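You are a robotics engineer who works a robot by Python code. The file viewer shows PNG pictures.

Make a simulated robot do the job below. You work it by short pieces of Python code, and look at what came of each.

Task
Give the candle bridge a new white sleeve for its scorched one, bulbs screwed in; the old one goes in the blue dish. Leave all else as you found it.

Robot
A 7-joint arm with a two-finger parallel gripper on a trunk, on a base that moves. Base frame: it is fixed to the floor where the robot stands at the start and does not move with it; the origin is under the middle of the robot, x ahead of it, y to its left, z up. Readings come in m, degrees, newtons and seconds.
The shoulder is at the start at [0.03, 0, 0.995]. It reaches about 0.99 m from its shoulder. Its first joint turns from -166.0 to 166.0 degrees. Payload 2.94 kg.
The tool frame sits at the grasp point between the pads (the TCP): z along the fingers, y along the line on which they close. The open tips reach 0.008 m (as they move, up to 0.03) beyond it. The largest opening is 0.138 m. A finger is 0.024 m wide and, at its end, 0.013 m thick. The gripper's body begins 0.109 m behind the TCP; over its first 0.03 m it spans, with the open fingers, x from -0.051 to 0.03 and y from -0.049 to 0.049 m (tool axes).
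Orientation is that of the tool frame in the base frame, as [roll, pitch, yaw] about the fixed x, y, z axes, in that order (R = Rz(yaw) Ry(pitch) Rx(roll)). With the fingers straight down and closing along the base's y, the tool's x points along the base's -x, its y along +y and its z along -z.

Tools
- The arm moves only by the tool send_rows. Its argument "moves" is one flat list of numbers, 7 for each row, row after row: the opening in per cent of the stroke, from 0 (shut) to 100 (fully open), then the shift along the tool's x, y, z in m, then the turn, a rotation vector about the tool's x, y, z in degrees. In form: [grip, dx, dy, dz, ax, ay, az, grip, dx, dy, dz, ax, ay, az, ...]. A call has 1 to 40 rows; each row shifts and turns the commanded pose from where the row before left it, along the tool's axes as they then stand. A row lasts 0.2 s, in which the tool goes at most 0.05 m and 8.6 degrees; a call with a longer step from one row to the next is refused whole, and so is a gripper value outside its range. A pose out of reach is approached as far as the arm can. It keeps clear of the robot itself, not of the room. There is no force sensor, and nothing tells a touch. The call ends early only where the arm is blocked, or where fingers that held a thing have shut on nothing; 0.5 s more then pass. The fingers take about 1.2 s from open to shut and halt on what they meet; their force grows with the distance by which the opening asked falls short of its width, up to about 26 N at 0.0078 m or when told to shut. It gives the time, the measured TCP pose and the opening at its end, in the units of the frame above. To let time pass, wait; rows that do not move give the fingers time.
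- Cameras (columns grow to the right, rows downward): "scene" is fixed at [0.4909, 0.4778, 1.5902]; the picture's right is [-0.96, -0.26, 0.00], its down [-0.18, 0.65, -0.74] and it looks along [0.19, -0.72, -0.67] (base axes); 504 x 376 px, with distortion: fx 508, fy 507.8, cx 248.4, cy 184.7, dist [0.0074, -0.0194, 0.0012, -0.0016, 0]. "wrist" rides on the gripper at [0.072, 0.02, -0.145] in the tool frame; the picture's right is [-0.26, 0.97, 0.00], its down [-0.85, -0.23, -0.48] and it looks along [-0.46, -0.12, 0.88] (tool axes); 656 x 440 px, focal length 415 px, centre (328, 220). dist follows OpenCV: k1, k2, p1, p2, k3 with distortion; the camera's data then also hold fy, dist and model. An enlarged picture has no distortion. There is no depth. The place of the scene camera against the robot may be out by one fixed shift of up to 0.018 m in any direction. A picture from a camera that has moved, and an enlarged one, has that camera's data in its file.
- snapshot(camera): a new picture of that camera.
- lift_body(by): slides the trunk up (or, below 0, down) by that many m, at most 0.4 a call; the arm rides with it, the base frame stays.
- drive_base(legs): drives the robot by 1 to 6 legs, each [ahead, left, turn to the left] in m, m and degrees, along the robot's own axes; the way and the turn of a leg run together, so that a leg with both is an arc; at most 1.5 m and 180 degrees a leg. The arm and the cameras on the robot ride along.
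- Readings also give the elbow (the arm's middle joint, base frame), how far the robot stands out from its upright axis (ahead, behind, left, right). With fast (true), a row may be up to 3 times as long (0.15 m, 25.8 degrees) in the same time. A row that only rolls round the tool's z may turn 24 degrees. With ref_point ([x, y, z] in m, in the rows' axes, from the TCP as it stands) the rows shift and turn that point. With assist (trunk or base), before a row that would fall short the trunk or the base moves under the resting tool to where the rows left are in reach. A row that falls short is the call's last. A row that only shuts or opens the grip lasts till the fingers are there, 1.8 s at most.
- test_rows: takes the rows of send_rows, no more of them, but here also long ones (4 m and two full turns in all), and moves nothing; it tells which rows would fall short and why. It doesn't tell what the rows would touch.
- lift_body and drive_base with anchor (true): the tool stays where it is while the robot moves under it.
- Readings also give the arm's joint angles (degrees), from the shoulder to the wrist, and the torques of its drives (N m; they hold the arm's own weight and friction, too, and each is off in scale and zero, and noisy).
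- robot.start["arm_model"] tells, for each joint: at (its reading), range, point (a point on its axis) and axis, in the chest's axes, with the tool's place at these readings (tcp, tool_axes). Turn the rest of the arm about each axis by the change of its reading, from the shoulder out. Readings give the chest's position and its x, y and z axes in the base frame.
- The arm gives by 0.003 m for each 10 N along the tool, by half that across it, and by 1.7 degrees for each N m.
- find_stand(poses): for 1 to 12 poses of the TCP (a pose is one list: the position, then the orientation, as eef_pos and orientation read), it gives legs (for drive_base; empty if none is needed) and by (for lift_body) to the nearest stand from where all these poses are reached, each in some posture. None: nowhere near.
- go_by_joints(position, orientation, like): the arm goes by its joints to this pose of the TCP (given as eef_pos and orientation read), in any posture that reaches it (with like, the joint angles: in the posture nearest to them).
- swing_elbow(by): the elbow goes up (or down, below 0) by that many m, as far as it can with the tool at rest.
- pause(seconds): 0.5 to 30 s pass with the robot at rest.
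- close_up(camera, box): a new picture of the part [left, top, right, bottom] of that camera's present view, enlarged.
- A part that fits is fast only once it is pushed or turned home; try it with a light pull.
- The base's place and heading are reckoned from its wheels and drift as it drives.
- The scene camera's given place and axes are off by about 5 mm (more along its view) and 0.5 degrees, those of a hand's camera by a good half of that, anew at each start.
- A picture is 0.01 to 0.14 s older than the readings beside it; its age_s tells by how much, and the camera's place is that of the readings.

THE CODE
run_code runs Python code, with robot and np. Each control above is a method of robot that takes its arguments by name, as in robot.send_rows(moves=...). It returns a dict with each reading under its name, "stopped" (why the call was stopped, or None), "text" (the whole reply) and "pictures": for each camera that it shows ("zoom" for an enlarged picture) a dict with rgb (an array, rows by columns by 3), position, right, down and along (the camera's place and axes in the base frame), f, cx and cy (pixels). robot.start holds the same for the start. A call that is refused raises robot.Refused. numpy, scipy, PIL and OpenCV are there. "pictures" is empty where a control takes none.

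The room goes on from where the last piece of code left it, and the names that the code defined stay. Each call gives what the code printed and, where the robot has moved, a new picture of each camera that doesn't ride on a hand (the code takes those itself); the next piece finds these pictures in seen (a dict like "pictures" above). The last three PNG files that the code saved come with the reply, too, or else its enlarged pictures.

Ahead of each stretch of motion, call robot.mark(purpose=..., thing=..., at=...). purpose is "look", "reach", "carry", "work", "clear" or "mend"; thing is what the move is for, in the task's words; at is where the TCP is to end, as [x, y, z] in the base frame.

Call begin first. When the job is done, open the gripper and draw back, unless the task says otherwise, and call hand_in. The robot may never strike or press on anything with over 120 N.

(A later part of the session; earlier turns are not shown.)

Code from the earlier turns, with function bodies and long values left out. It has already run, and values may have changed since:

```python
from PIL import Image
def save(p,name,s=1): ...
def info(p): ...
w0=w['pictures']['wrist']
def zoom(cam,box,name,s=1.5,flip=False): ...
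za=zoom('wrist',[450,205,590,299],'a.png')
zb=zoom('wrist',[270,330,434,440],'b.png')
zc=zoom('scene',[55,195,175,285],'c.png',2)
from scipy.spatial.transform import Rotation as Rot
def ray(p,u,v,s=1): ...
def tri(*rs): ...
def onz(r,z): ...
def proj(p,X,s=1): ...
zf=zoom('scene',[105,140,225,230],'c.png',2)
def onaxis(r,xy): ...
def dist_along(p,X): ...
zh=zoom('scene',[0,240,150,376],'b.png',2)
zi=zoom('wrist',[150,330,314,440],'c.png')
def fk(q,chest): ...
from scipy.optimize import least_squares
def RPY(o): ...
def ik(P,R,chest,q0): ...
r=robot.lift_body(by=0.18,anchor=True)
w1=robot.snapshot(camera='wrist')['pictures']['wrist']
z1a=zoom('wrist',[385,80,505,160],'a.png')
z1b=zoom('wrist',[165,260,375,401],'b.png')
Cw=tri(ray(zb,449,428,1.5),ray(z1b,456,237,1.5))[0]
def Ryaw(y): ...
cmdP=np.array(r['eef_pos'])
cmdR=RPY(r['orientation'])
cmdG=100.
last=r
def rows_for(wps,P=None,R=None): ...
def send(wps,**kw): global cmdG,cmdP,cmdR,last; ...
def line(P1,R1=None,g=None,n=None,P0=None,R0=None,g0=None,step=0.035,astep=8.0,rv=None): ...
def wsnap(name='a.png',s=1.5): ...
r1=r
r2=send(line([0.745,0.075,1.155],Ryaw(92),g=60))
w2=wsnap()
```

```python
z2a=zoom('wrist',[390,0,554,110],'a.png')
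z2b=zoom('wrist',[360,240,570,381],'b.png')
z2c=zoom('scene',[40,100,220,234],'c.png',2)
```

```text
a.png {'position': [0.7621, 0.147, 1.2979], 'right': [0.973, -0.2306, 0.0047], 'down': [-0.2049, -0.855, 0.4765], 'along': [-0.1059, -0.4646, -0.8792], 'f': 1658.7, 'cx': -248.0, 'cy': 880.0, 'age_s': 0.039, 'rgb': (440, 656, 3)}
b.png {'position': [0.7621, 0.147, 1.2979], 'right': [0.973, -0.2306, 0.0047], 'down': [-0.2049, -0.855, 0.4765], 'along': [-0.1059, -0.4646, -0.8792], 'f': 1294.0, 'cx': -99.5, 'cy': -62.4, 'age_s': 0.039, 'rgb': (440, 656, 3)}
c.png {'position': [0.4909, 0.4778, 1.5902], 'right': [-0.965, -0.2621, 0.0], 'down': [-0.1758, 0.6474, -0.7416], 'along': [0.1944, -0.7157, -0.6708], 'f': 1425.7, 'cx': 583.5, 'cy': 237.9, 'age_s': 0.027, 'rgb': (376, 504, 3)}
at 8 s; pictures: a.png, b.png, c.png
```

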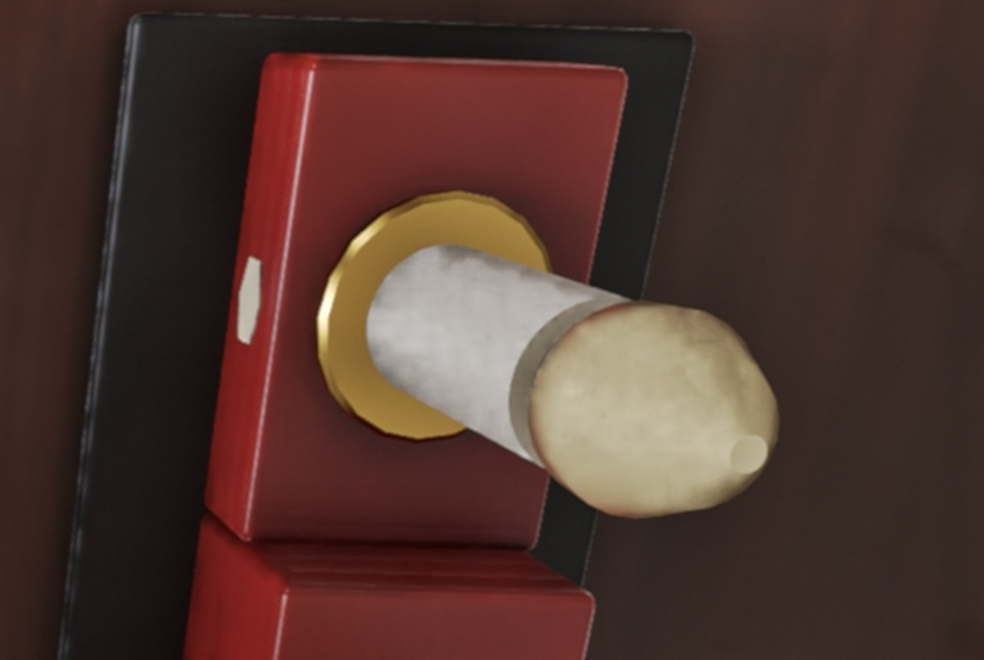

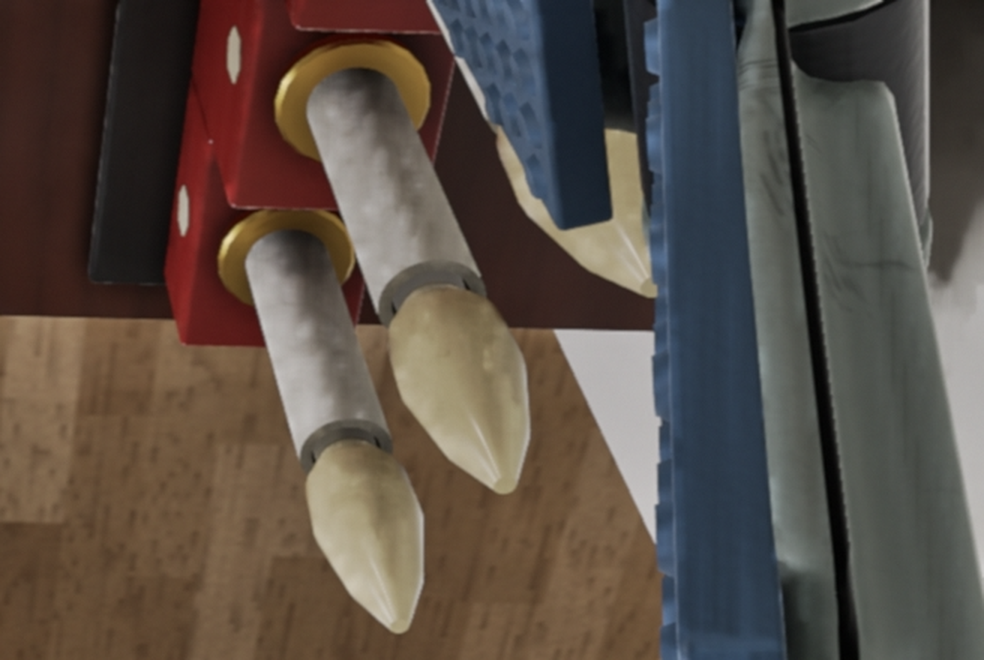

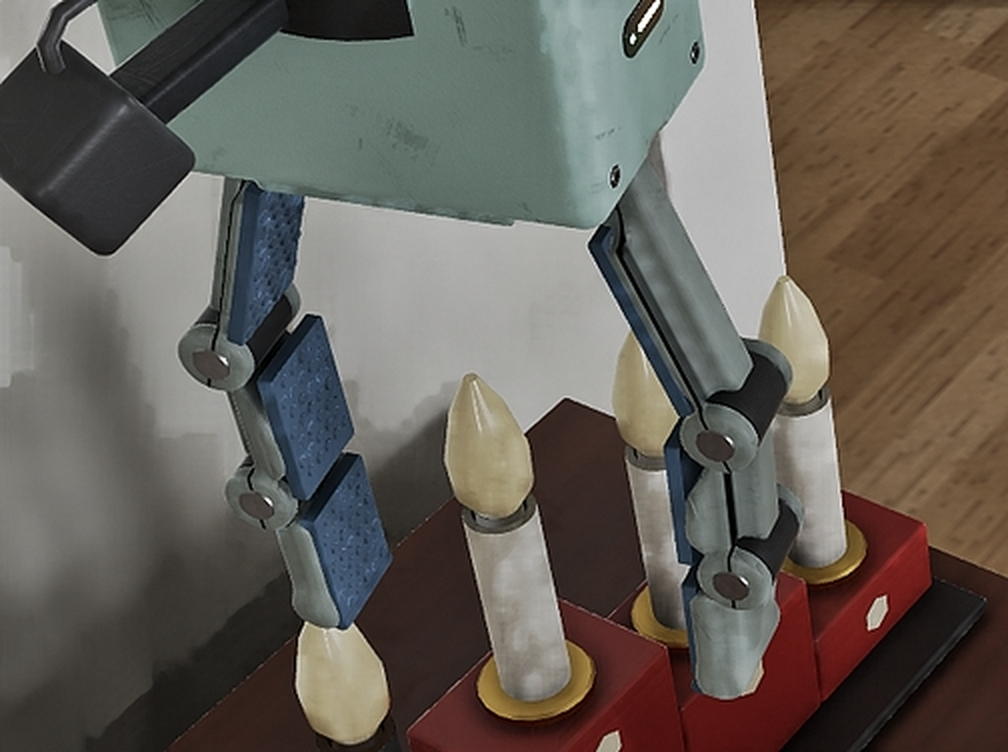

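```python
t1=tri(ray(z1b,697,499,1.5),ray(z2a,748.5,454.5,1.5)); print('tip1',*t1)
print('dot1',*tri(ray(z1b,713,58,1.5),ray(z2a,249.5,300,1.5)))
print('ring1',*tri(ray(z1b,714,169,1.5),ray(z2a,440,317,1.5)))
est=t1[0]+np.array([-0.263*0.07,-0.965*0.07,0.03]); print(est)
assert est[2]<1.05
r3=send(line([est[0],est[1],1.10],Ryaw(15),g=36))
print(r3['text'])
w3=wsnap()
```

```text
tip1 [0.8714 0.0754 1.0157] [0.0017, 0.0017]
dot1 [0.8497 0.0815 0.8737] [0.0024, 0.0024]
ring1 [0.8734 0.0756 0.8938] [0.0023, 0.0023]
[0.853  0.0078 1.0457]
t 10.4 stop None pos [0.8518, 0.0045, 1.1004] err mm [-1.2 -3.3  0.4] ori [180.0, 0.0, 14.8] open 0.0494 
 q [0.1, 44.6, -10.1, 57.2, 7.2, 78.7, 156.6] tq [-0.52, -22.38, -1.52, -8.37, 0.05, -0.14, -0.19]
time_s: 10.4
eef_pos: [0.8518, 0.0045, 1.1004]
orientation: [180.0, 0.0, 14.8]
opening: 0.0494
joint angles: [0.1, 44.6, -10.1, 57.2, 7.2, 78.7, 156.6]
joint torques: [-0.52, -22.38, -1.52, -8.37, 0.05, -0.14, -0.19]
elbow: [0.5037, 0.0582, 1.4078]
joints allow a turn about the tool's z of: [20.0, -350.0]
trunk travel left (down, up): [-0.395, 0.059]
robot x, y, heading: [0.1976, 0.0564, 0.2]
stands out: [0.751, 0.283, 0.283, 0.283]
chest position: [0.1977, 0.0612, 1.1755]
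chest axes: [[1.0, -0.0001, 0.0004], [0.0001, 1.0, 0.0002], [-0.0004, -0.0002, 1.0]]
at 10 s; pictures: scene, a.png
```

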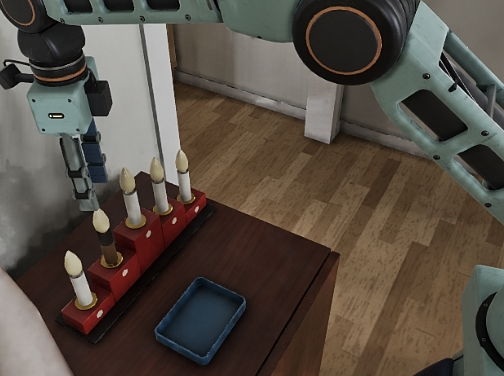

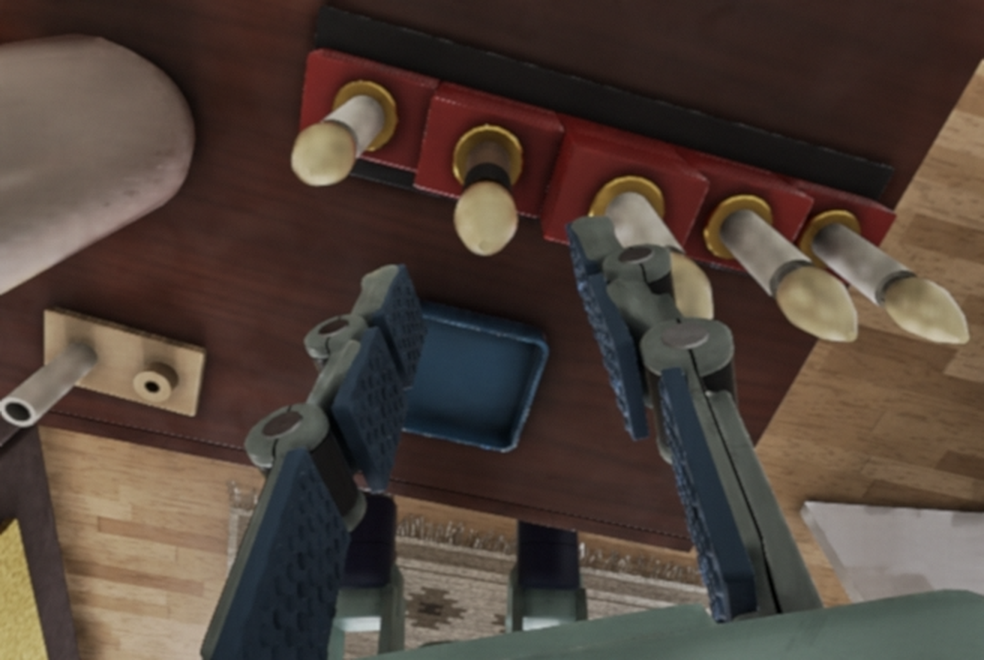

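```python
z3a=zoom('wrist',[185,30,395,171],'a.png')
z3b=zoom('wrist',[460,110,656,241],'b.png')
z3c=zoom('wrist',[0,195,150,296],'c.png')
```

```text
a.png {'position': [0.9266, 0.0058, 1.245], 'right': [-0.0096, -1.0, -0.001], 'down': [-0.8796, 0.008, 0.4756], 'along': [-0.4756, 0.0054, -0.8796], 'f': 1294.0, 'cx': 446.6, 'cy': 592.9, 'age_s': 0.049, 'rgb': (440, 656, 3)}
b.png {'position': [0.9266, 0.0058, 1.245], 'right': [-0.0096, -1.0, -0.001], 'down': [-0.8796, 0.008, 0.4756], 'along': [-0.4756, 0.0054, -0.8796], 'f': 1387.9, 'cx': -441.8, 'cy': 368.9, 'age_s': 0.049, 'rgb': (440, 656, 3)}
c.png {'position': [0.9266, 0.0058, 1.245], 'right': [-0.0096, -1.0, -0.001], 'down': [-0.8796, 0.008, 0.4756], 'along': [-0.4756, 0.0054, -0.8796], 'f': 1806.5, 'cx': 1428.9, 'cy': 108.9, 'age_s': 0.049, 'rgb': (440, 656, 3)}
at 10 s; pictures: a.png, b.png, c.png
```

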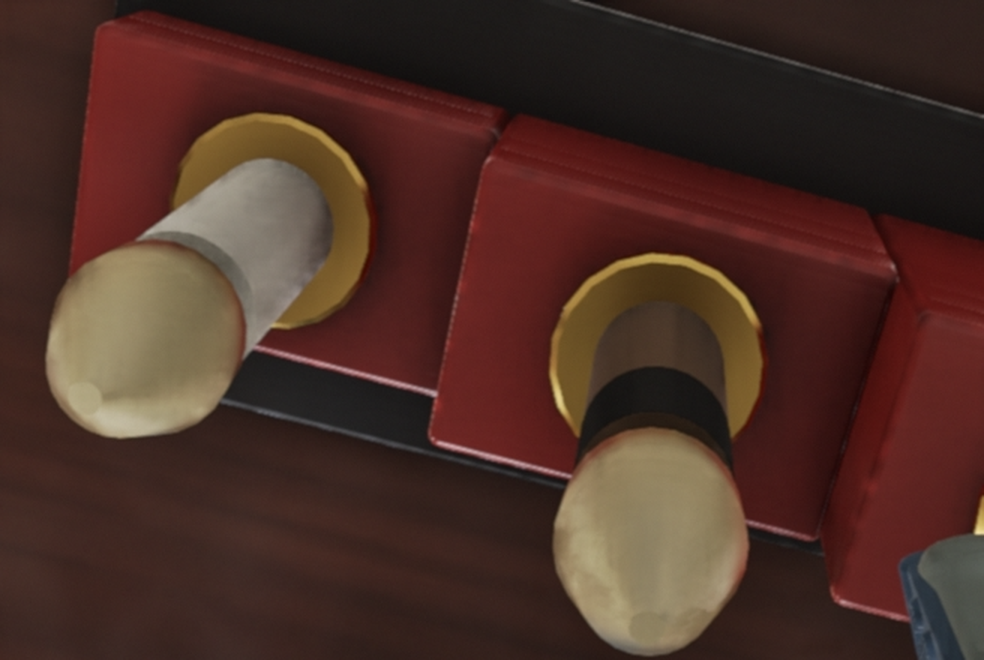

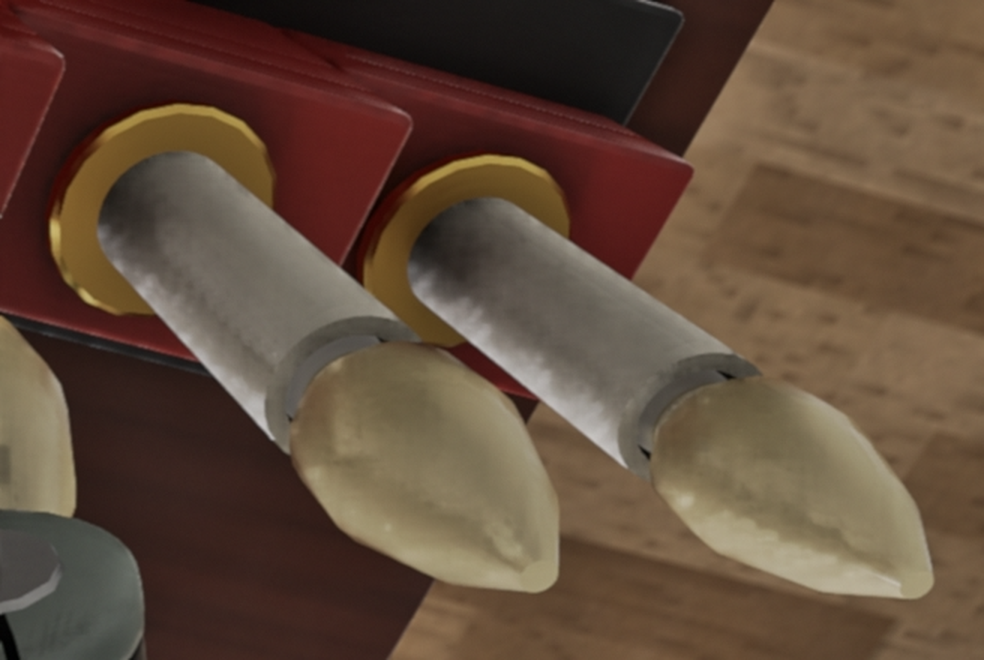

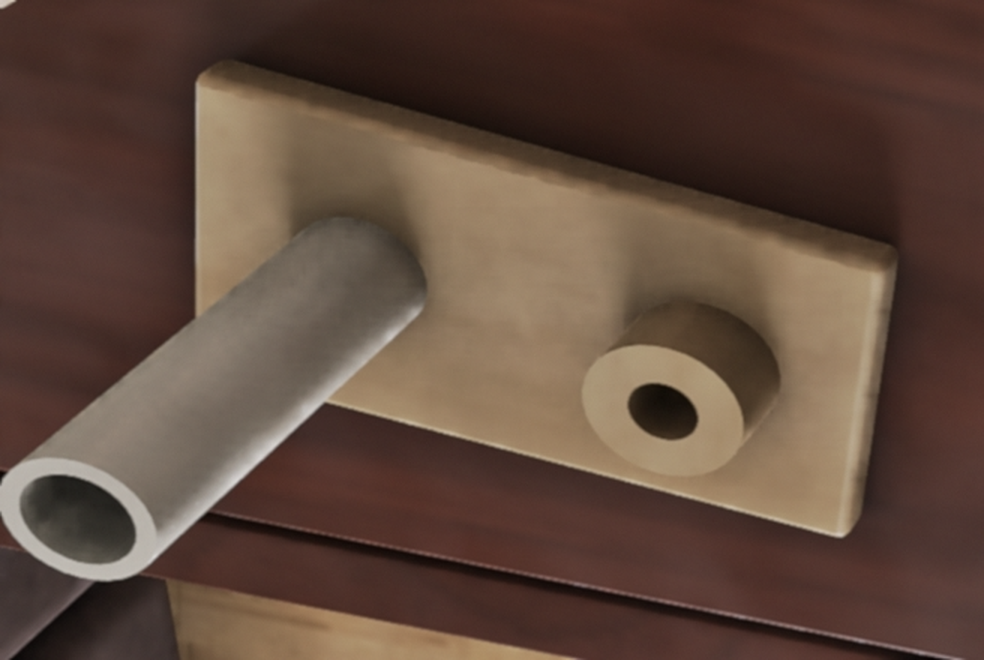

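```python
z3d=zoom('wrist',[150,110,500,345],'a.png')
z3e=zoom('scene',[30,130,170,234],'b.png',2)
z3f=zoom('wrist',[255,78,395,172],'c.png')
```

```text
a.png {'position': [0.9266, 0.0058, 1.245], 'right': [-0.0096, -1.0, -0.001], 'down': [-0.8796, 0.008, 0.4756], 'along': [-0.4756, 0.0054, -0.8796], 'f': 776.4, 'cx': 333.6, 'cy': 206.0, 'age_s': 0.049, 'rgb': (440, 656, 3)}
b.png {'position': [0.4909, 0.4778, 1.5902], 'right': [-0.965, -0.2621, 0.0], 'down': [-0.1758, 0.6474, -0.7416], 'along': [0.1944, -0.7157, -0.6708], 'f': 1834.3, 'cx': 786.7, 'cy': 198.0, 'age_s': 0.038, 'rgb': (376, 504, 3)}
c.png {'position': [0.9266, 0.0058, 1.245], 'right': [-0.0096, -1.0, -0.001], 'down': [-0.8796, 0.008, 0.4756], 'along': [-0.4756, 0.0054, -0.8796], 'f': 1941.0, 'cx': 342.0, 'cy': 664.7, 'age_s': 0.049, 'rgb': (440, 656, 3)}
at 10 s; pictures: a.png, b.png, c.png
```

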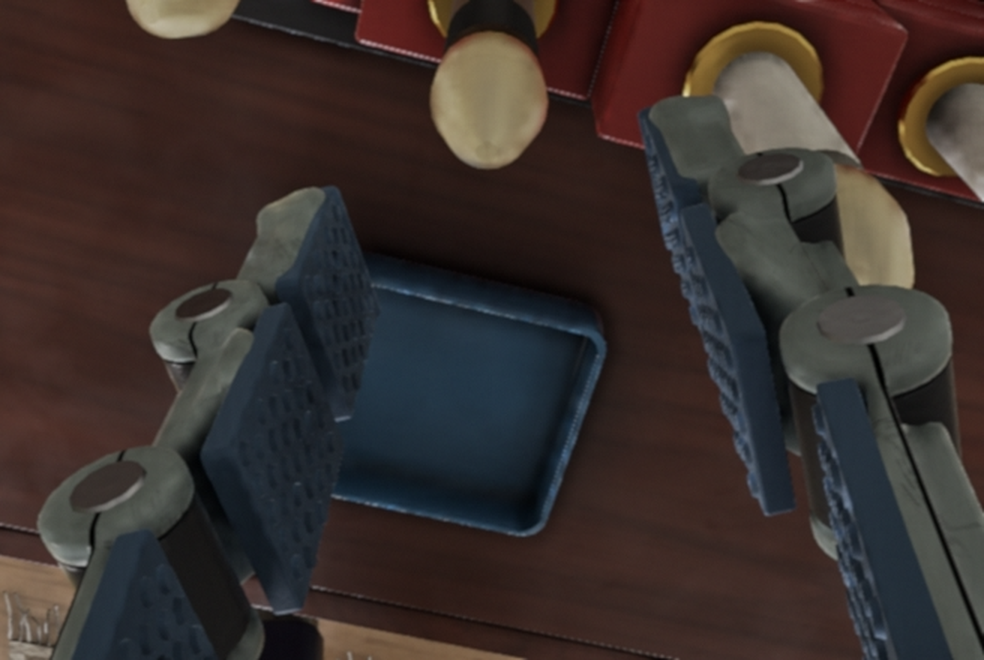

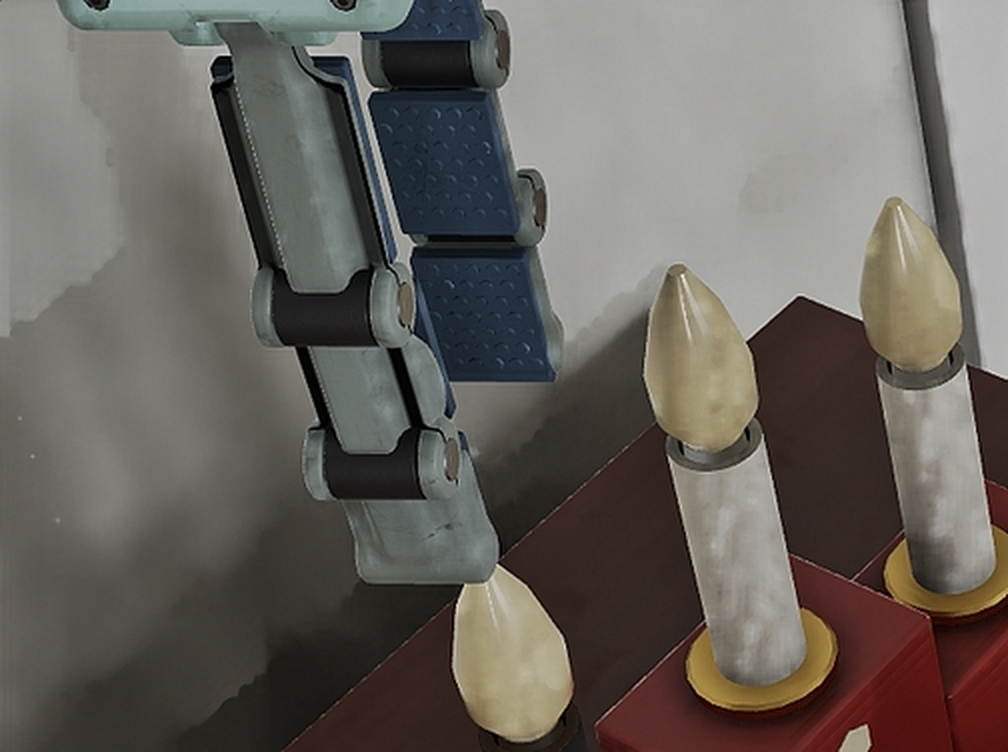

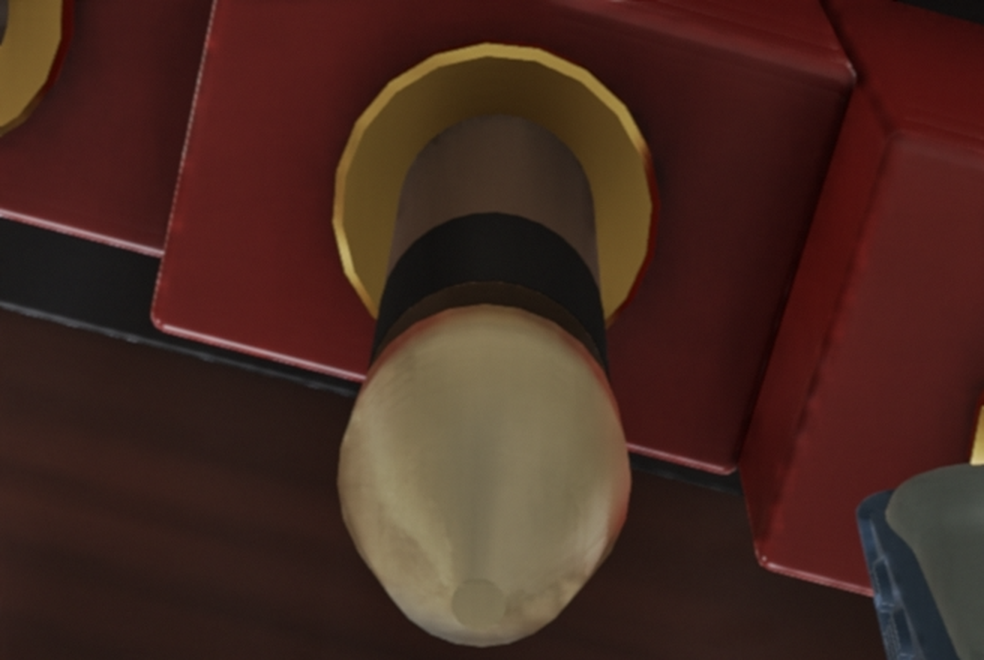

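```python
def camR(p): 
    M=np.array([p['right'],p['down'],p['along']]).T
    u,_,vt=np.linalg.svd(M); return u@vt
views={0:robot.start,1:r1,2:r2,3:r3}
obs=[]  # (name, pic, view or 's', u,v, scale)
def O(name,p,v,u,w,s=None,sig=1.0): obs.append((name,p,v,u,w,s or (2 if v=='s' else 1.5),sig))
O('dot2',zb,0,447,296);O('dot3',zb,0,160,397);O('dot1',zb,0,712,203);O('dot4',zi,0,608.5,294);O('dot5',zi,0,361,200);O('hole',za,0,290,333);O('sl',za,0,719,531)
O('dot2',z1b,1,457.5,121);O('dot3',z1b,1,177,191);O('dot1',z1b,1,713,58);O('hole',z1a,1,314,348);O('sl',z1a,1,852,504);O('tip1',z1b,1,697,499);O('tip2',z1b,1,374,605);O('ring2',z1b,1,456,237,sig=2);O('ring1',z1b,1,714,169,sig=2)
O('tip1',z2a,2,748.5,454.5);O('dot1',z2a,2,249.5,300);O('ring1',z2a,2,440,317,sig=2);O('tip4',z2b,2,504,485);O('tip5',z2b,2,399,626);O('dot4',z2b,2,234,55);O('dot5',z2b,2,183,210)
O('tip1',z3a,3,85,397);O('tip2',z3f,3,478.5,603);O('tip4',z3b,3,537,576);O('tip5',z3b,3,915,584);O('hole',z3c,3,663,410.5);O('sl',z3c,3,78,519);O('ring2',z3f,3,494,211,sig=2);O('ring1',z3a,3,269,222,sig=2)
O('dot2',zc,'s',587,648);O('dot3',zc,'s',783,326);O('dot4',zf,'s',581,674);O('dot5',zf,'s',768,578);O('dot1',zh,'s',605,408);O('tip2',zc,'s',357,108);O('tip1',zc,'s',117,471);O('tip4',zf,'s',414,149);O('tip5',zf,'s',628,81);O('ring2',zc,'s',476,540,sig=2)
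fobs=[] # (finger-feature name, sx, sy, pic, cam, view,u,v,scale)
def F(n,sx,sy,p,cam,v,u,w,s=None): fobs.append((n,sx,sy,p,cam,v,u,w,s or (2 if cam=='s' else 1.5)))
F('d3',1,-1,z3d,'w',3,203,303);F('d3',1,1,z3d,'w',3,770,167);F('m3',1,-1,z3d,'w',3,108,485);F('m3',1,1,z3d,'w',3,862,319)
F('m3',-1,-1,z3e,'s',3,406,301);F('d3',-1,-1,z3e,'s',3,453,460);F('m3',-1,1,z3e,'s',3,504,50);F('d3',-1,1,z3e,'s',3,541,205)
F('m2',1,1,z2c,'s',2,209,366);F('d2',1,1,z2c,'s',2,256,505);F('m2',1,-1,z2c,'s',2,714,446);F('d2',1,-1,z2c,'s',2,731,587)
F('d2',1,-1,w2,'w',2,269,347);F('d2',1,1,w2,'w',2,709,243);F('m2',1,-1,w2,'w',2,196,452);F('m2',1,1,w2,'w',2,786,321)
def bundle(sp=0.0007,sr=0.08,verbose=True):
    names=sorted({o[0] for o in obs}); fn=sorted({o[0] for o in fobs}); vs=sorted(views)
    X0=[tri(*[ray(o[1],o[3],o[4],o[5]) for o in obs if o[0]==n])[0] for n in names]
    x0=np.r_[np.zeros(14),np.zeros(6*len(vs)),np.ravel(X0),np.ravel([[0.014,0.04,-0.02]]*len(fn))]
    cr={id(o[1]):camR(o[1]) for o in obs}; cr.update({id(o[3]):camR(o[3]) for o in fobs})
    VR={v:RPY(views[v]['orientation']) for v in vs}
    def unpack(x):
        k=14; V={v:x[k+6*i:k+6*i+6] for i,v in enumerate(vs)}; k+=6*len(vs)
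        X={n:x[k+3*i:k+3*i+3] for i,n in enumerate(names)}; k+=3*len(names)
        Fp={n:x[k+3*i:k+3*i+3] for i,n in enumerate(fn)}
        return x[:7],x[7:14],V,X,Fp
    def res(x):
        W,S,V,X,Fp=unpack(x); out=[]
        RW=Rot.from_rotvec(W[3:6]).as_matrix(); RS=Rot.from_rotvec(S[3:6]).as_matrix()
        RV={v:Rot.from_rotvec(V[v][3:]).as_matrix() for v in vs}
        def pr(p,cam,v,Xw,u,w,s):
            R=cr[id(p)];o=np.array(p['position'])
            if cam=='s': o=o+R@S[:3];R=R@RS;f=1+S[6]
            else:
                o=o+R@W[:3];R=R@RW;f=1+W[6]; tp=np.array(views[v]['eef_pos'])
                o=tp+V[v][:3]+RV[v]@(o-tp);R=RV[v]@R
            d=R.T@(Xw-o)
            return np.array([f*d[0]/d[2]-(u/s-p['cx'])/p['f'],f*d[1]/d[2]-(w/s-p['cy'])/p['f']])
        for n,p,v,u,w,s,sig in obs: out+=list(pr(p,'s' if v=='s' else 'w',v,X[n],u,w,s)*p['f']*s/1.5/sig)
        for n,sx,sy,p,cam,v,u,w,s in fobs:
            Xw=np.array(views[v]['eef_pos'])+V[v][:3]+RV[v]@VR[v]@(Fp[n]*[sx,sy,1])
            out+=list(pr(p,cam,v,Xw,u,w,s)*p['f']*s/1.5)
        out+=list(W[:3]/0.0025)+list(W[3:6]/np.radians(.3))+[W[6]/0.003]+list(S[:3]/0.012)+list(S[3:6]/np.radians(.6))+[S[6]/0.003]
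        for v in vs:
            out+=list(V[v]/(np.r_[.006,.006,.001,np.radians([.1,.1,.5])] if v==0 else np.r_[sp,sp,sp,np.radians([sr,sr,sr])]))
        return np.array(out)
    s=least_squares(res,x0,x_scale=0.001); W,S,V,X,Fp=unpack(s.x)
    sd=unpack(np.sqrt(np.diag(np.linalg.inv(s.jac.T@s.jac))))
    if verbose:
        print('cost',2*s.cost,len(s.fun)-len(x0)); print('W',W[:3]*1e3,np.degrees(W[3:6]),W[6],'sd',sd[0][:3]*1e3); print('S',S[:3]*1e3,np.degrees(S[3:6]),S[6])
        for v in vs: print('view',v,V[v][:3]*1e3,np.degrees(V[v][3:]))
        for n in names: print(n,X[n],sd[3][n]*1e3)
        for n in fn: print(n,Fp[n])
        for i,o in enumerate(obs+fobs):
            e=s.fun[2*i:2*i+2]
            if np.abs(e).max()>2: print('big',o[0],o[2] if i<len(obs) else o[4:6],e)
    return W,S,V,X,Fp
W,S,V,X,Fp=bundle()
```

```text
cost 386.60483562412463 63
W [ 1.3258 -2.0247 -0.9953] [ 0.3637 -0.2212 -0.4561] -0.00485087174687078 sd [0.2224 1.2471 2.1654]
S [ 27.0134   9.6387 -14.0894] [ 0.226  -1.3594  0.4551] 0.002641545065481681
view 0 [ 2.8068 -0.528   0.5998] [-0.0052 -0.0068  0.3111]
view 1 [ 0.1946 -0.1831 -0.4333] [ 0.0898 -0.0675  0.0431]
view 2 [-1.1152 -0.0921  1.7391] [ 0.1191  0.1564 -0.0417]
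view 3 [ 0.9862  0.2509 -1.6076] [-0.2282 -0.0904 -0.0536]
dot1 [0.85   0.0846 0.8653] [0.83   0.6336 3.4   ]
dot2 [0.8318 0.0161 0.8963] [0.9557 0.7548 3.3605]
dot3 [ 0.8128 -0.0515  0.9282] [0.9261 0.9613 3.2353]
dot4 [ 0.7952 -0.1199  0.8981] [0.7668 1.1264 3.2826]
dot5 [ 0.7773 -0.1875  0.8683] [0.8374 1.454  3.4146]
hole [0.6811 0.2575 0.8625] [0.6545 1.0354 3.334 ]
ring1 [0.8741 0.0783 0.8857] [0.8766 0.6588 3.4342]
ring2 [0.8556 0.0093 0.916 ] [0.7777 0.6231 3.2357]
sl [0.6998 0.3109 0.9197] [0.6754 1.189  3.1371]
tip1 [0.8732 0.0773 1.0091] [0.708  0.535  2.8762]
tip2 [0.8545 0.009  1.0394] [0.6471 0.5327 2.8238]
tip4 [ 0.8184 -0.1272  1.0401] [0.6353 1.0365 2.8676]
tip5 [ 0.8007 -0.1953  1.01  ] [0.6871 1.4148 2.9851]
d2 [ 0.0104  0.0576 -0.0015]
d3 [ 0.0143  0.0388 -0.0054]
m2 [ 0.0097  0.0594 -0.0422]
m3 [ 0.0148  0.039  -0.0468]
big tip1 2 [-2.3011 -0.7534]
big dot1 s [ 2.1073 -1.504 ]
big tip2 s [-2.4139  1.38  ]
big tip1 s [-1.7507 -2.1337]
big tip4 s [-2.4033  1.8362]
big d3 ('w', 3) [ 3.4841 -0.1069]
big d3 ('w', 3) [ 4.3489 -1.292 ]
big m3 ('w', 3) [ 2.8617 -0.2739]
big m3 ('w', 3) [ 2.8628 -1.8603]
big m3 ('s', 3) [-0.0747 -2.4245]
big d3 ('s', 3) [ 0.0196 -2.5872]
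big d2 ('s', 2) [-0.2874  2.1532]
big m2 ('s', 2) [3.1689 0.7486]
big d2 ('w', 2) [-5.3653  2.7147]
big d2 ('w', 2) [-5.8147  2.0728]
big m2 ('w', 2) [-5.134   1.2228]
big m2 ('w', 2) [-7.4906  2.7949]
at 10 s; pictures: none, as the robot has not moved
```

```python
for v,p in zip(range(4),(w0,w1,w2,w3)):
    R=RPY(views[v]['orientation']); print(v,R.T@(np.array(p['position'])-views[v]['eef_pos']),(R.T@camR(p)).T.ravel())
print(w3['position'],w3['right'])
print(robot.snapshot(camera='wrist')['text'])
W,S,V,X,Fp=bundle(0.002,0.3)
keep=fobs; fobs=[]
print('--- no fingers')
try: bundle(0.001,0.1)
finally: fobs=keep
```

```text
0 [ 0.0733  0.0194 -0.1438] [-0.2644  0.9644 -0.0002 -0.8485 -0.2328 -0.4752 -0.4583 -0.1254  0.8799]
1 [ 0.0711  0.0189 -0.1437] [-0.2645  0.9644 -0.0016 -0.8481 -0.2334 -0.4757 -0.4591 -0.1244  0.8796]
2 [ 0.0718  0.0218 -0.143 ] [-0.2627  0.9649  0.0008 -0.8485 -0.2307 -0.4762 -0.4593 -0.1258  0.8793]
3 [ 0.0727  0.0179 -0.1446] [-0.2647  0.9643  0.001  -0.8484 -0.2324 -0.4756 -0.4584 -0.1267  0.8796]
[0.9266 0.0058 1.245 ] [-0.0096 -1.     -0.001 ]
taken
cost 299.2410920916059 63
W [ 1.6946 -1.9494 -0.5578] [ 0.3754 -0.3605 -0.466 ] -0.0064074979865020336 sd [0.3109 1.3631 2.1757]
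S [ 23.7997   7.2935 -22.3062] [ 0.0671 -0.9766  0.1948] 0.002195584958130191
view 0 [-1.7358 -1.1362 -0.036 ] [0.0089 0.0119 0.607 ]
view 1 [-1.2779 -1.0275 -0.5137] [0.5158 0.0276 0.1504]
view 2 [-0.0167  0.8055  3.4506] [ 0.2244  0.5141 -0.2564]
view 3 [ 2.2815 -0.0532 -3.0583] [-0.9085 -0.3564 -0.5267]
dot1 [0.8498 0.0849 0.8605] [1.8075 1.461  4.8292]
dot2 [0.8313 0.0158 0.8923] [1.7643 1.5656 4.6318]
dot3 [ 0.8119 -0.0521  0.925 ] [1.6753 1.8423 4.3857]
dot4 [ 0.7934 -0.1207  0.8956] [1.631  2.1768 4.575 ]
dot5 [ 0.7747 -0.1881  0.8667] [1.7343 2.6664 4.8415]
hole [0.6821 0.2602 0.8521] [1.5573 2.0695 4.8985]
ring1 [0.8759 0.0774 0.877 ] [1.8789 1.4751 4.815 ]
ring2 [0.8568 0.0074 0.9098] [1.7301 1.4909 4.4828]
sl [0.7016 0.3148 0.9099] [1.5625 2.3329 4.4736]
tip1 [0.875  0.0766 1.0047] [1.6823 1.3128 3.7783]
tip2 [0.8554 0.0081 1.0362] [1.573  1.3697 3.612 ]
tip4 [ 0.818  -0.1285  1.0386] [1.5283 2.1208 3.6842]
tip5 [ 0.7996 -0.1973  1.0085] [1.5914 2.6797 3.9306]
d2 [0.0094 0.0584 0.001 ]
d3 [ 0.0145  0.0386 -0.0057]
m2 [ 0.0088  0.0602 -0.0405]
m3 [ 0.0151  0.0387 -0.0477]
big tip2 s [-1.5847  2.1729]
big tip4 s [-2.1923  1.6437]
big d3 ('w', 3) [ 3.4141 -0.5362]
big d3 ('w', 3) [ 4.0862 -1.7467]
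big d3 ('s', 3) [-0.6299 -2.6398]
big m2 ('s', 2) [-2.0435 -0.3003]
big m2 ('s', 2) [2.9458 0.5723]
big d2 ('w', 2) [-3.9921  2.1623]
big d2 ('w', 2) [-4.936   1.5931]
big m2 ('w', 2) [-3.8619  0.3803]
big m2 ('w', 2) [-6.5693  2.0836]
--- no fingers
cost 6.209250981147409 43
W [ 0.3128 -1.0444 -0.8216] [ 0.0554 -0.217  -0.2693] -0.0013312487073686118 sd [1.0882 1.7668 2.2553]
S [1.0207 3.9165 2.892 ] [0.0615 0.0401 0.1043] 0.0002850899124096393
view 0 [4.6206 2.3814 0.345 ] [-0.0015 -0.0274 -0.0607]
view 1 [ 0.157  -0.155  -0.0598] [-0.024  -0.0039  0.0053]
view 2 [-0.2974  0.5678  0.1497] [ 0.0326  0.0183 -0.0012]
view 3 [ 0.0198 -0.4803 -0.4013] [-0.0051 -0.0108  0.0127]
dot1 [0.8477 0.0825 0.8741] [1.3374 1.0265 4.1636]
dot2 [0.8296 0.0153 0.904 ] [1.3152 1.0438 4.0233]
dot3 [ 0.812  -0.0519  0.9335] [1.2891 1.2989 3.8369]
dot4 [ 0.794  -0.1195  0.9034] [1.2459 1.6191 3.9795]
dot5 [ 0.776  -0.1867  0.8735] [1.3895 2.1003 4.1867]
hole [0.6816 0.2535 0.8725] [1.159  1.6958 4.1588]
ring1 [0.871  0.077  0.8955] [1.439  1.066  4.1463]
ring2 [0.8527 0.0097 0.9242] [1.3011 0.991  3.8884]
sl [0.7002 0.3059 0.9283] [1.3147 2.0161 3.829 ]
tip1 [0.8706 0.0764 1.0149] [1.3511 0.9932 3.3376]
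tip2 [0.8526 0.0094 1.0447] [1.2402 0.9373 3.2153]
tip4 [ 0.8169 -0.1241  1.045 ] [1.2556 1.5699 3.2557]
tip5 [ 0.7992 -0.1908  1.0155] [1.3683 2.0862 3.4415]
at 10 s; pictures: none, as the robot has not moved
```

```python
rr=np.array([-0.2641,0.9645,0]);rr/=np.linalg.norm(rr)
al=np.array([-0.4757*rr[1],0.4757*rr[0],0.8796]);al/=np.linalg.norm(al)
RTC=np.array([rr,np.cross(al,rr),al]).T; PTC=np.array([0.072,0.0197,-0.1448]); print(RTC.T)
def toolpose(p):
    R=camR(p)@RTC.T; return np.array(p['position'])-R@PTC,R
def asview(p):
    P,R=toolpose(p); return {'eef_pos':P,'orientation':Rot.from_matrix(R).as_euler('xyz',degrees=True)}
views={i:asview(p) for i,p in enumerate((w0,w1,w2,w3))}
for v in views: print(views[v])
W,S,V,X,Fp=bundle(0.0007,0.08)
```

```text
[[-0.2641  0.9645  0.    ]
 [-0.8484 -0.2323 -0.4757]
 [-0.4588 -0.1256  0.8796]]
{'eef_pos': array([0.4067, 0.1026, 1.1903]), 'orientation': array([ 179.9777,   -0.0296, -179.918 ])}
{'eef_pos': array([0.6075, 0.1645, 1.1893]), 'orientation': array([ 179.9087,    0.0227, -179.9252])}
{'eef_pos': array([0.7455, 0.0741, 1.1532]), 'orientation': array([179.7551,   0.12  ,  91.9804])}
{'eef_pos': array([0.852 , 0.0066, 1.1002]), 'orientation': array([-179.9475,   -0.0193,   14.7632])}
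cost 19.509769114338518 63
W [-0.0182 -1.5302 -1.1894] [ 0.0278 -0.1388 -0.477 ] -0.00034086899030111214 sd [0.2195 1.2434 2.1657]
S [4.8859 5.7802 3.701 ] [ 0.1757 -0.2473  0.0629] -0.000556636754489659
view 0 [4.88   1.6015 0.4099] [-0.0074 -0.0257 -0.0627]
view 1 [ 0.0397 -0.2862 -0.1059] [-0.0143 -0.0094 -0.0123]
view 2 [-0.1634  0.4783  0.2485] [ 0.0236  0.0212 -0.0082]
view 3 [ 0.0744 -0.2132 -0.3204] [-0.0043 -0.0076  0.016 ]
dot1 [0.8476 0.0831 0.8741] [0.8175 0.6267 3.3739]
dot2 [0.8298 0.0159 0.904 ] [0.9219 0.7416 3.3236]
dot3 [ 0.8123 -0.0513  0.9337] [0.8955 0.9437 3.2036]
dot4 [ 0.7947 -0.119   0.9036] [0.7612 1.1246 3.2625]
dot5 [ 0.777  -0.1861  0.8738] [0.8316 1.4536 3.3943]
hole [0.6809 0.2534 0.8725] [0.647  1.0204 3.3053]
ring1 [0.871  0.0776 0.8952] [0.8629 0.6485 3.3982]
ring2 [0.853  0.0102 0.9239] [0.7688 0.6163 3.2134]
sl [0.6992 0.3059 0.9283] [0.6673 1.1734 3.1138]
tip1 [0.8707 0.077  1.0146] [0.703  0.5309 2.8626]
tip2 [0.8529 0.0098 1.0443] [0.644  0.5301 2.8115]
tip4 [ 0.8177 -0.1241  1.0446] [0.6315 1.0339 2.8562]
tip5 [ 0.8002 -0.1908  1.0151] [0.681  1.4118 2.9729]
d2 [ 0.0133  0.0545 -0.011 ]
d3 [ 0.0131  0.0384 -0.0072]
m2 [ 0.0139  0.0554 -0.0512]
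m3 [ 0.013   0.0391 -0.0471]
at 10 s; pictures: none, as the robot has not moved
```

```python
def cw(p,v=None):
    q=dict(p);R=camR(p);o=np.array(p['position'])+R@W[:3];R=R@Rot.from_rotvec(W[3:6]).as_matrix()
    if v is not None:
        tp=np.array(views[v]['eef_pos']);Rv=Rot.from_rotvec(V[v][3:]).as_matrix();o=tp+V[v][:3]+Rv@(o-tp);R=Rv@R
    q.update(position=o,right=R[:,0],down=R[:,1],along=R[:,2],f=p['f']*(1+W[6]));return q
def cs(p):
    q=dict(p);R=camR(p);o=np.array(p['position'])+R@S[:3];R=R@Rot.from_rotvec(S[3:6]).as_matrix()
    q.update(position=o,right=R[:,0],down=R[:,1],along=R[:,2],f=p['f']*(1+S[6]));return q
def ct(p):  # wrist picture in tool frame
    q=dict(p);R=RTC;o=PTC+R@W[:3];R=R@Rot.from_rotvec(W[3:6]).as_matrix()
    q.update(position=o,right=R[:,0],down=R[:,1],along=R[:,2],f=p['f']*(1+W[6]));return q
def onpl(r,i,val):
    o,d=r;return o+d*(val-o[i])/d[i]
P3,R3=toolpose(w3)
def totool(r,P,R): return R.T@(r[0]-P),R.T@r[1]
for uv in [(555,381),(527,250),(413,250)]: print(onpl(totool(ray(cs(z3e),*uv,2),P3,R3),1,0.0252))
for uv in [(335,188),(380,312),(280,283),(345,420)]: print(onpl(ray(ct(z3d),*uv,1.5),1,-0.0252))
from PIL import ImageDraw
def overlay(p,circs,name,s=1.5,axis=(0,0,1)):
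    im=Image.fromarray(p['rgb'].astype(np.uint8)); im=im.resize((int(im.width*s),int(im.height*s)),Image.LANCZOS); d=ImageDraw.Draw(im)
    a=np.linspace(0,2*np.pi,49)
    for c,rad,col in circs:
        pts=proj(p,np.array(c)+rad*np.c_[np.cos(a),np.sin(a),0*a],s)
        for u,v in pts: d.ellipse([u-.7,v-.7,u+.7,v+.7],fill=col)
    im.save(name)
B=X['tip2'].copy()
prof=[(0,0.0022),(-0.012,0.007),(-0.024,0.0115),(-0.035,0.013),(-0.045,0.0105),(-0.0525,0.011),(-0.0525,0.008),(-0.1215,0.018)]
cc=[(B+[0,0,h],rad,'lime') for h,rad in prof]
overlay(cs(zc),cc,'a.png',2); overlay(cw(z1b,1),cc,'b.png'); overlay(cw(z3f,3),cc,'c.png')
```

```text
[-0.012   0.0252  0.0296]
[-0.013   0.0252 -0.0062]
[ 0.0103  0.0252 -0.0061]
[ 0.0114 -0.0252  0.0291]
[-0.0123 -0.0252  0.0294]
[ 0.016  -0.0252 -0.0131]
[-0.0084 -0.0252 -0.0091]
at 10 s; pictures: a.png, b.png, c.png
```

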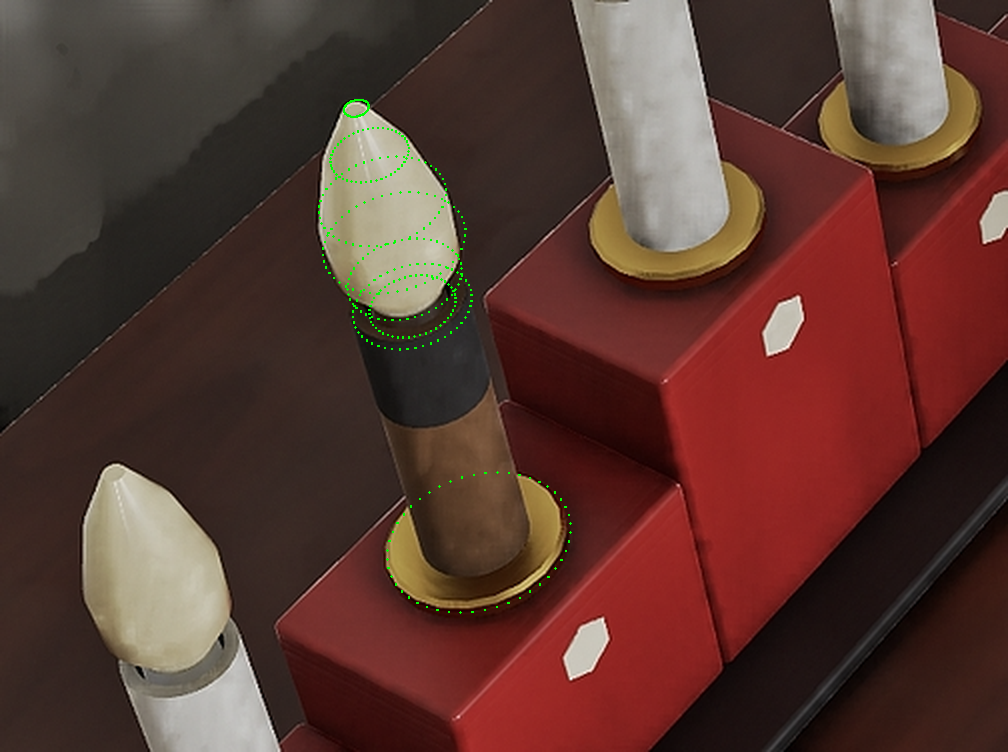

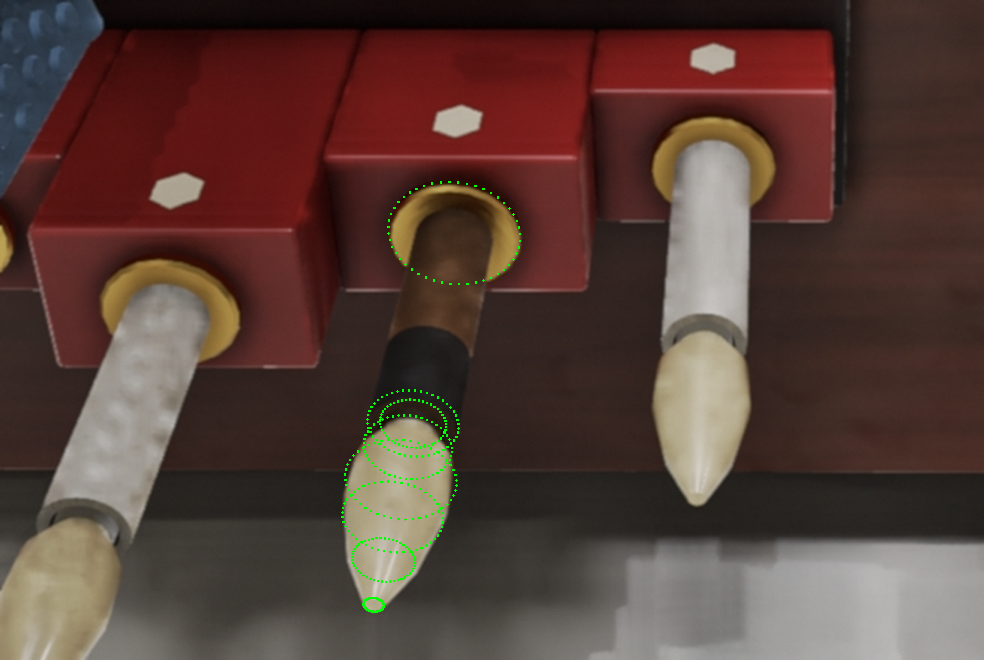

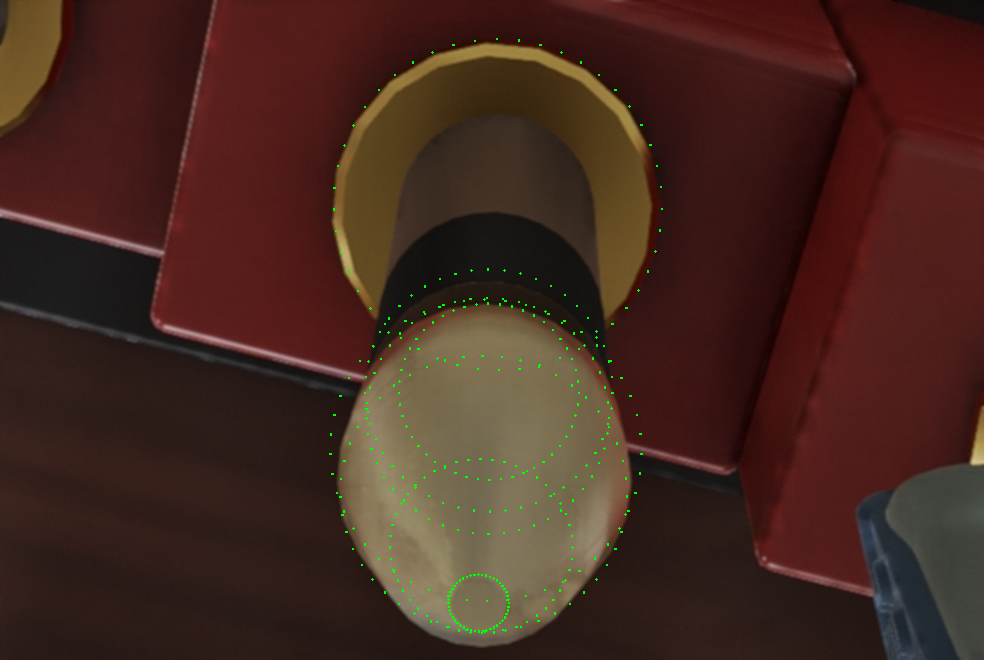

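```python
robot.mark(purpose='reach',thing='bulb of the scorched candle',at=[0.853,0.010,1.029])
cmdP=P3+V[3][:3]
r4=send(line([B[0],B[1],1.029],g=30,n=4))
w4=wsnap('a.png'); P4,R4=toolpose(w4); print(asview(w4))
z4a=zoom('wrist',[215,135,445,289],'b.png')
z4s=zoom('scene',[50,170,170,260],'c.png',2)
print('pred tip',proj(cw(z4a),B,1.5),'on axis',proj(ct(z4a),[0,0,P4[2]-B[2]],1.5))
```

```text
t 11.9 stop None pos [0.8528, 0.0099, 1.0302] err mm [-0.1  0.1  1.2] ori [180.0, 0.1, 14.8] open 0.0403 
 q [0.3, 47.4, -8.2, 63.6, 6.4, 69.4, 157.1] tq [0.53, -22.62, -1.4, -8.01, 0.07, -0.08, -0.29]
{'eef_pos': array([0.854 , 0.0099, 1.0296]), 'orientation': array([179.9562,   0.0411,  14.8151])}
b.png {'position': [0.9287, 0.0094, 1.1744], 'right': [-0.0087, -1.0, 0.0009], 'down': [-0.8793, 0.0081, 0.4761], 'along': [-0.4761, 0.0033, -0.8793], 'f': 1182.7, 'cx': 322.3, 'cy': 242.8, 'age_s': 0.045, 'rgb': (440, 656, 3)}
c.png {'position': [0.4909, 0.4778, 1.5902], 'right': [-0.965, -0.2621, 0.0], 'down': [-0.1758, 0.6474, -0.7416], 'along': [0.1944, -0.7157, -0.6708], 'f': 2125.7, 'cx': 829.8, 'cy': 61.6, 'age_s': 0.034, 'rgb': (376, 504, 3)}
pred tip [489.3046 438.022 ] on axis [487.6092 427.1065]
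at 12 s; pictures: scene, a.png, b.png, c.png
```

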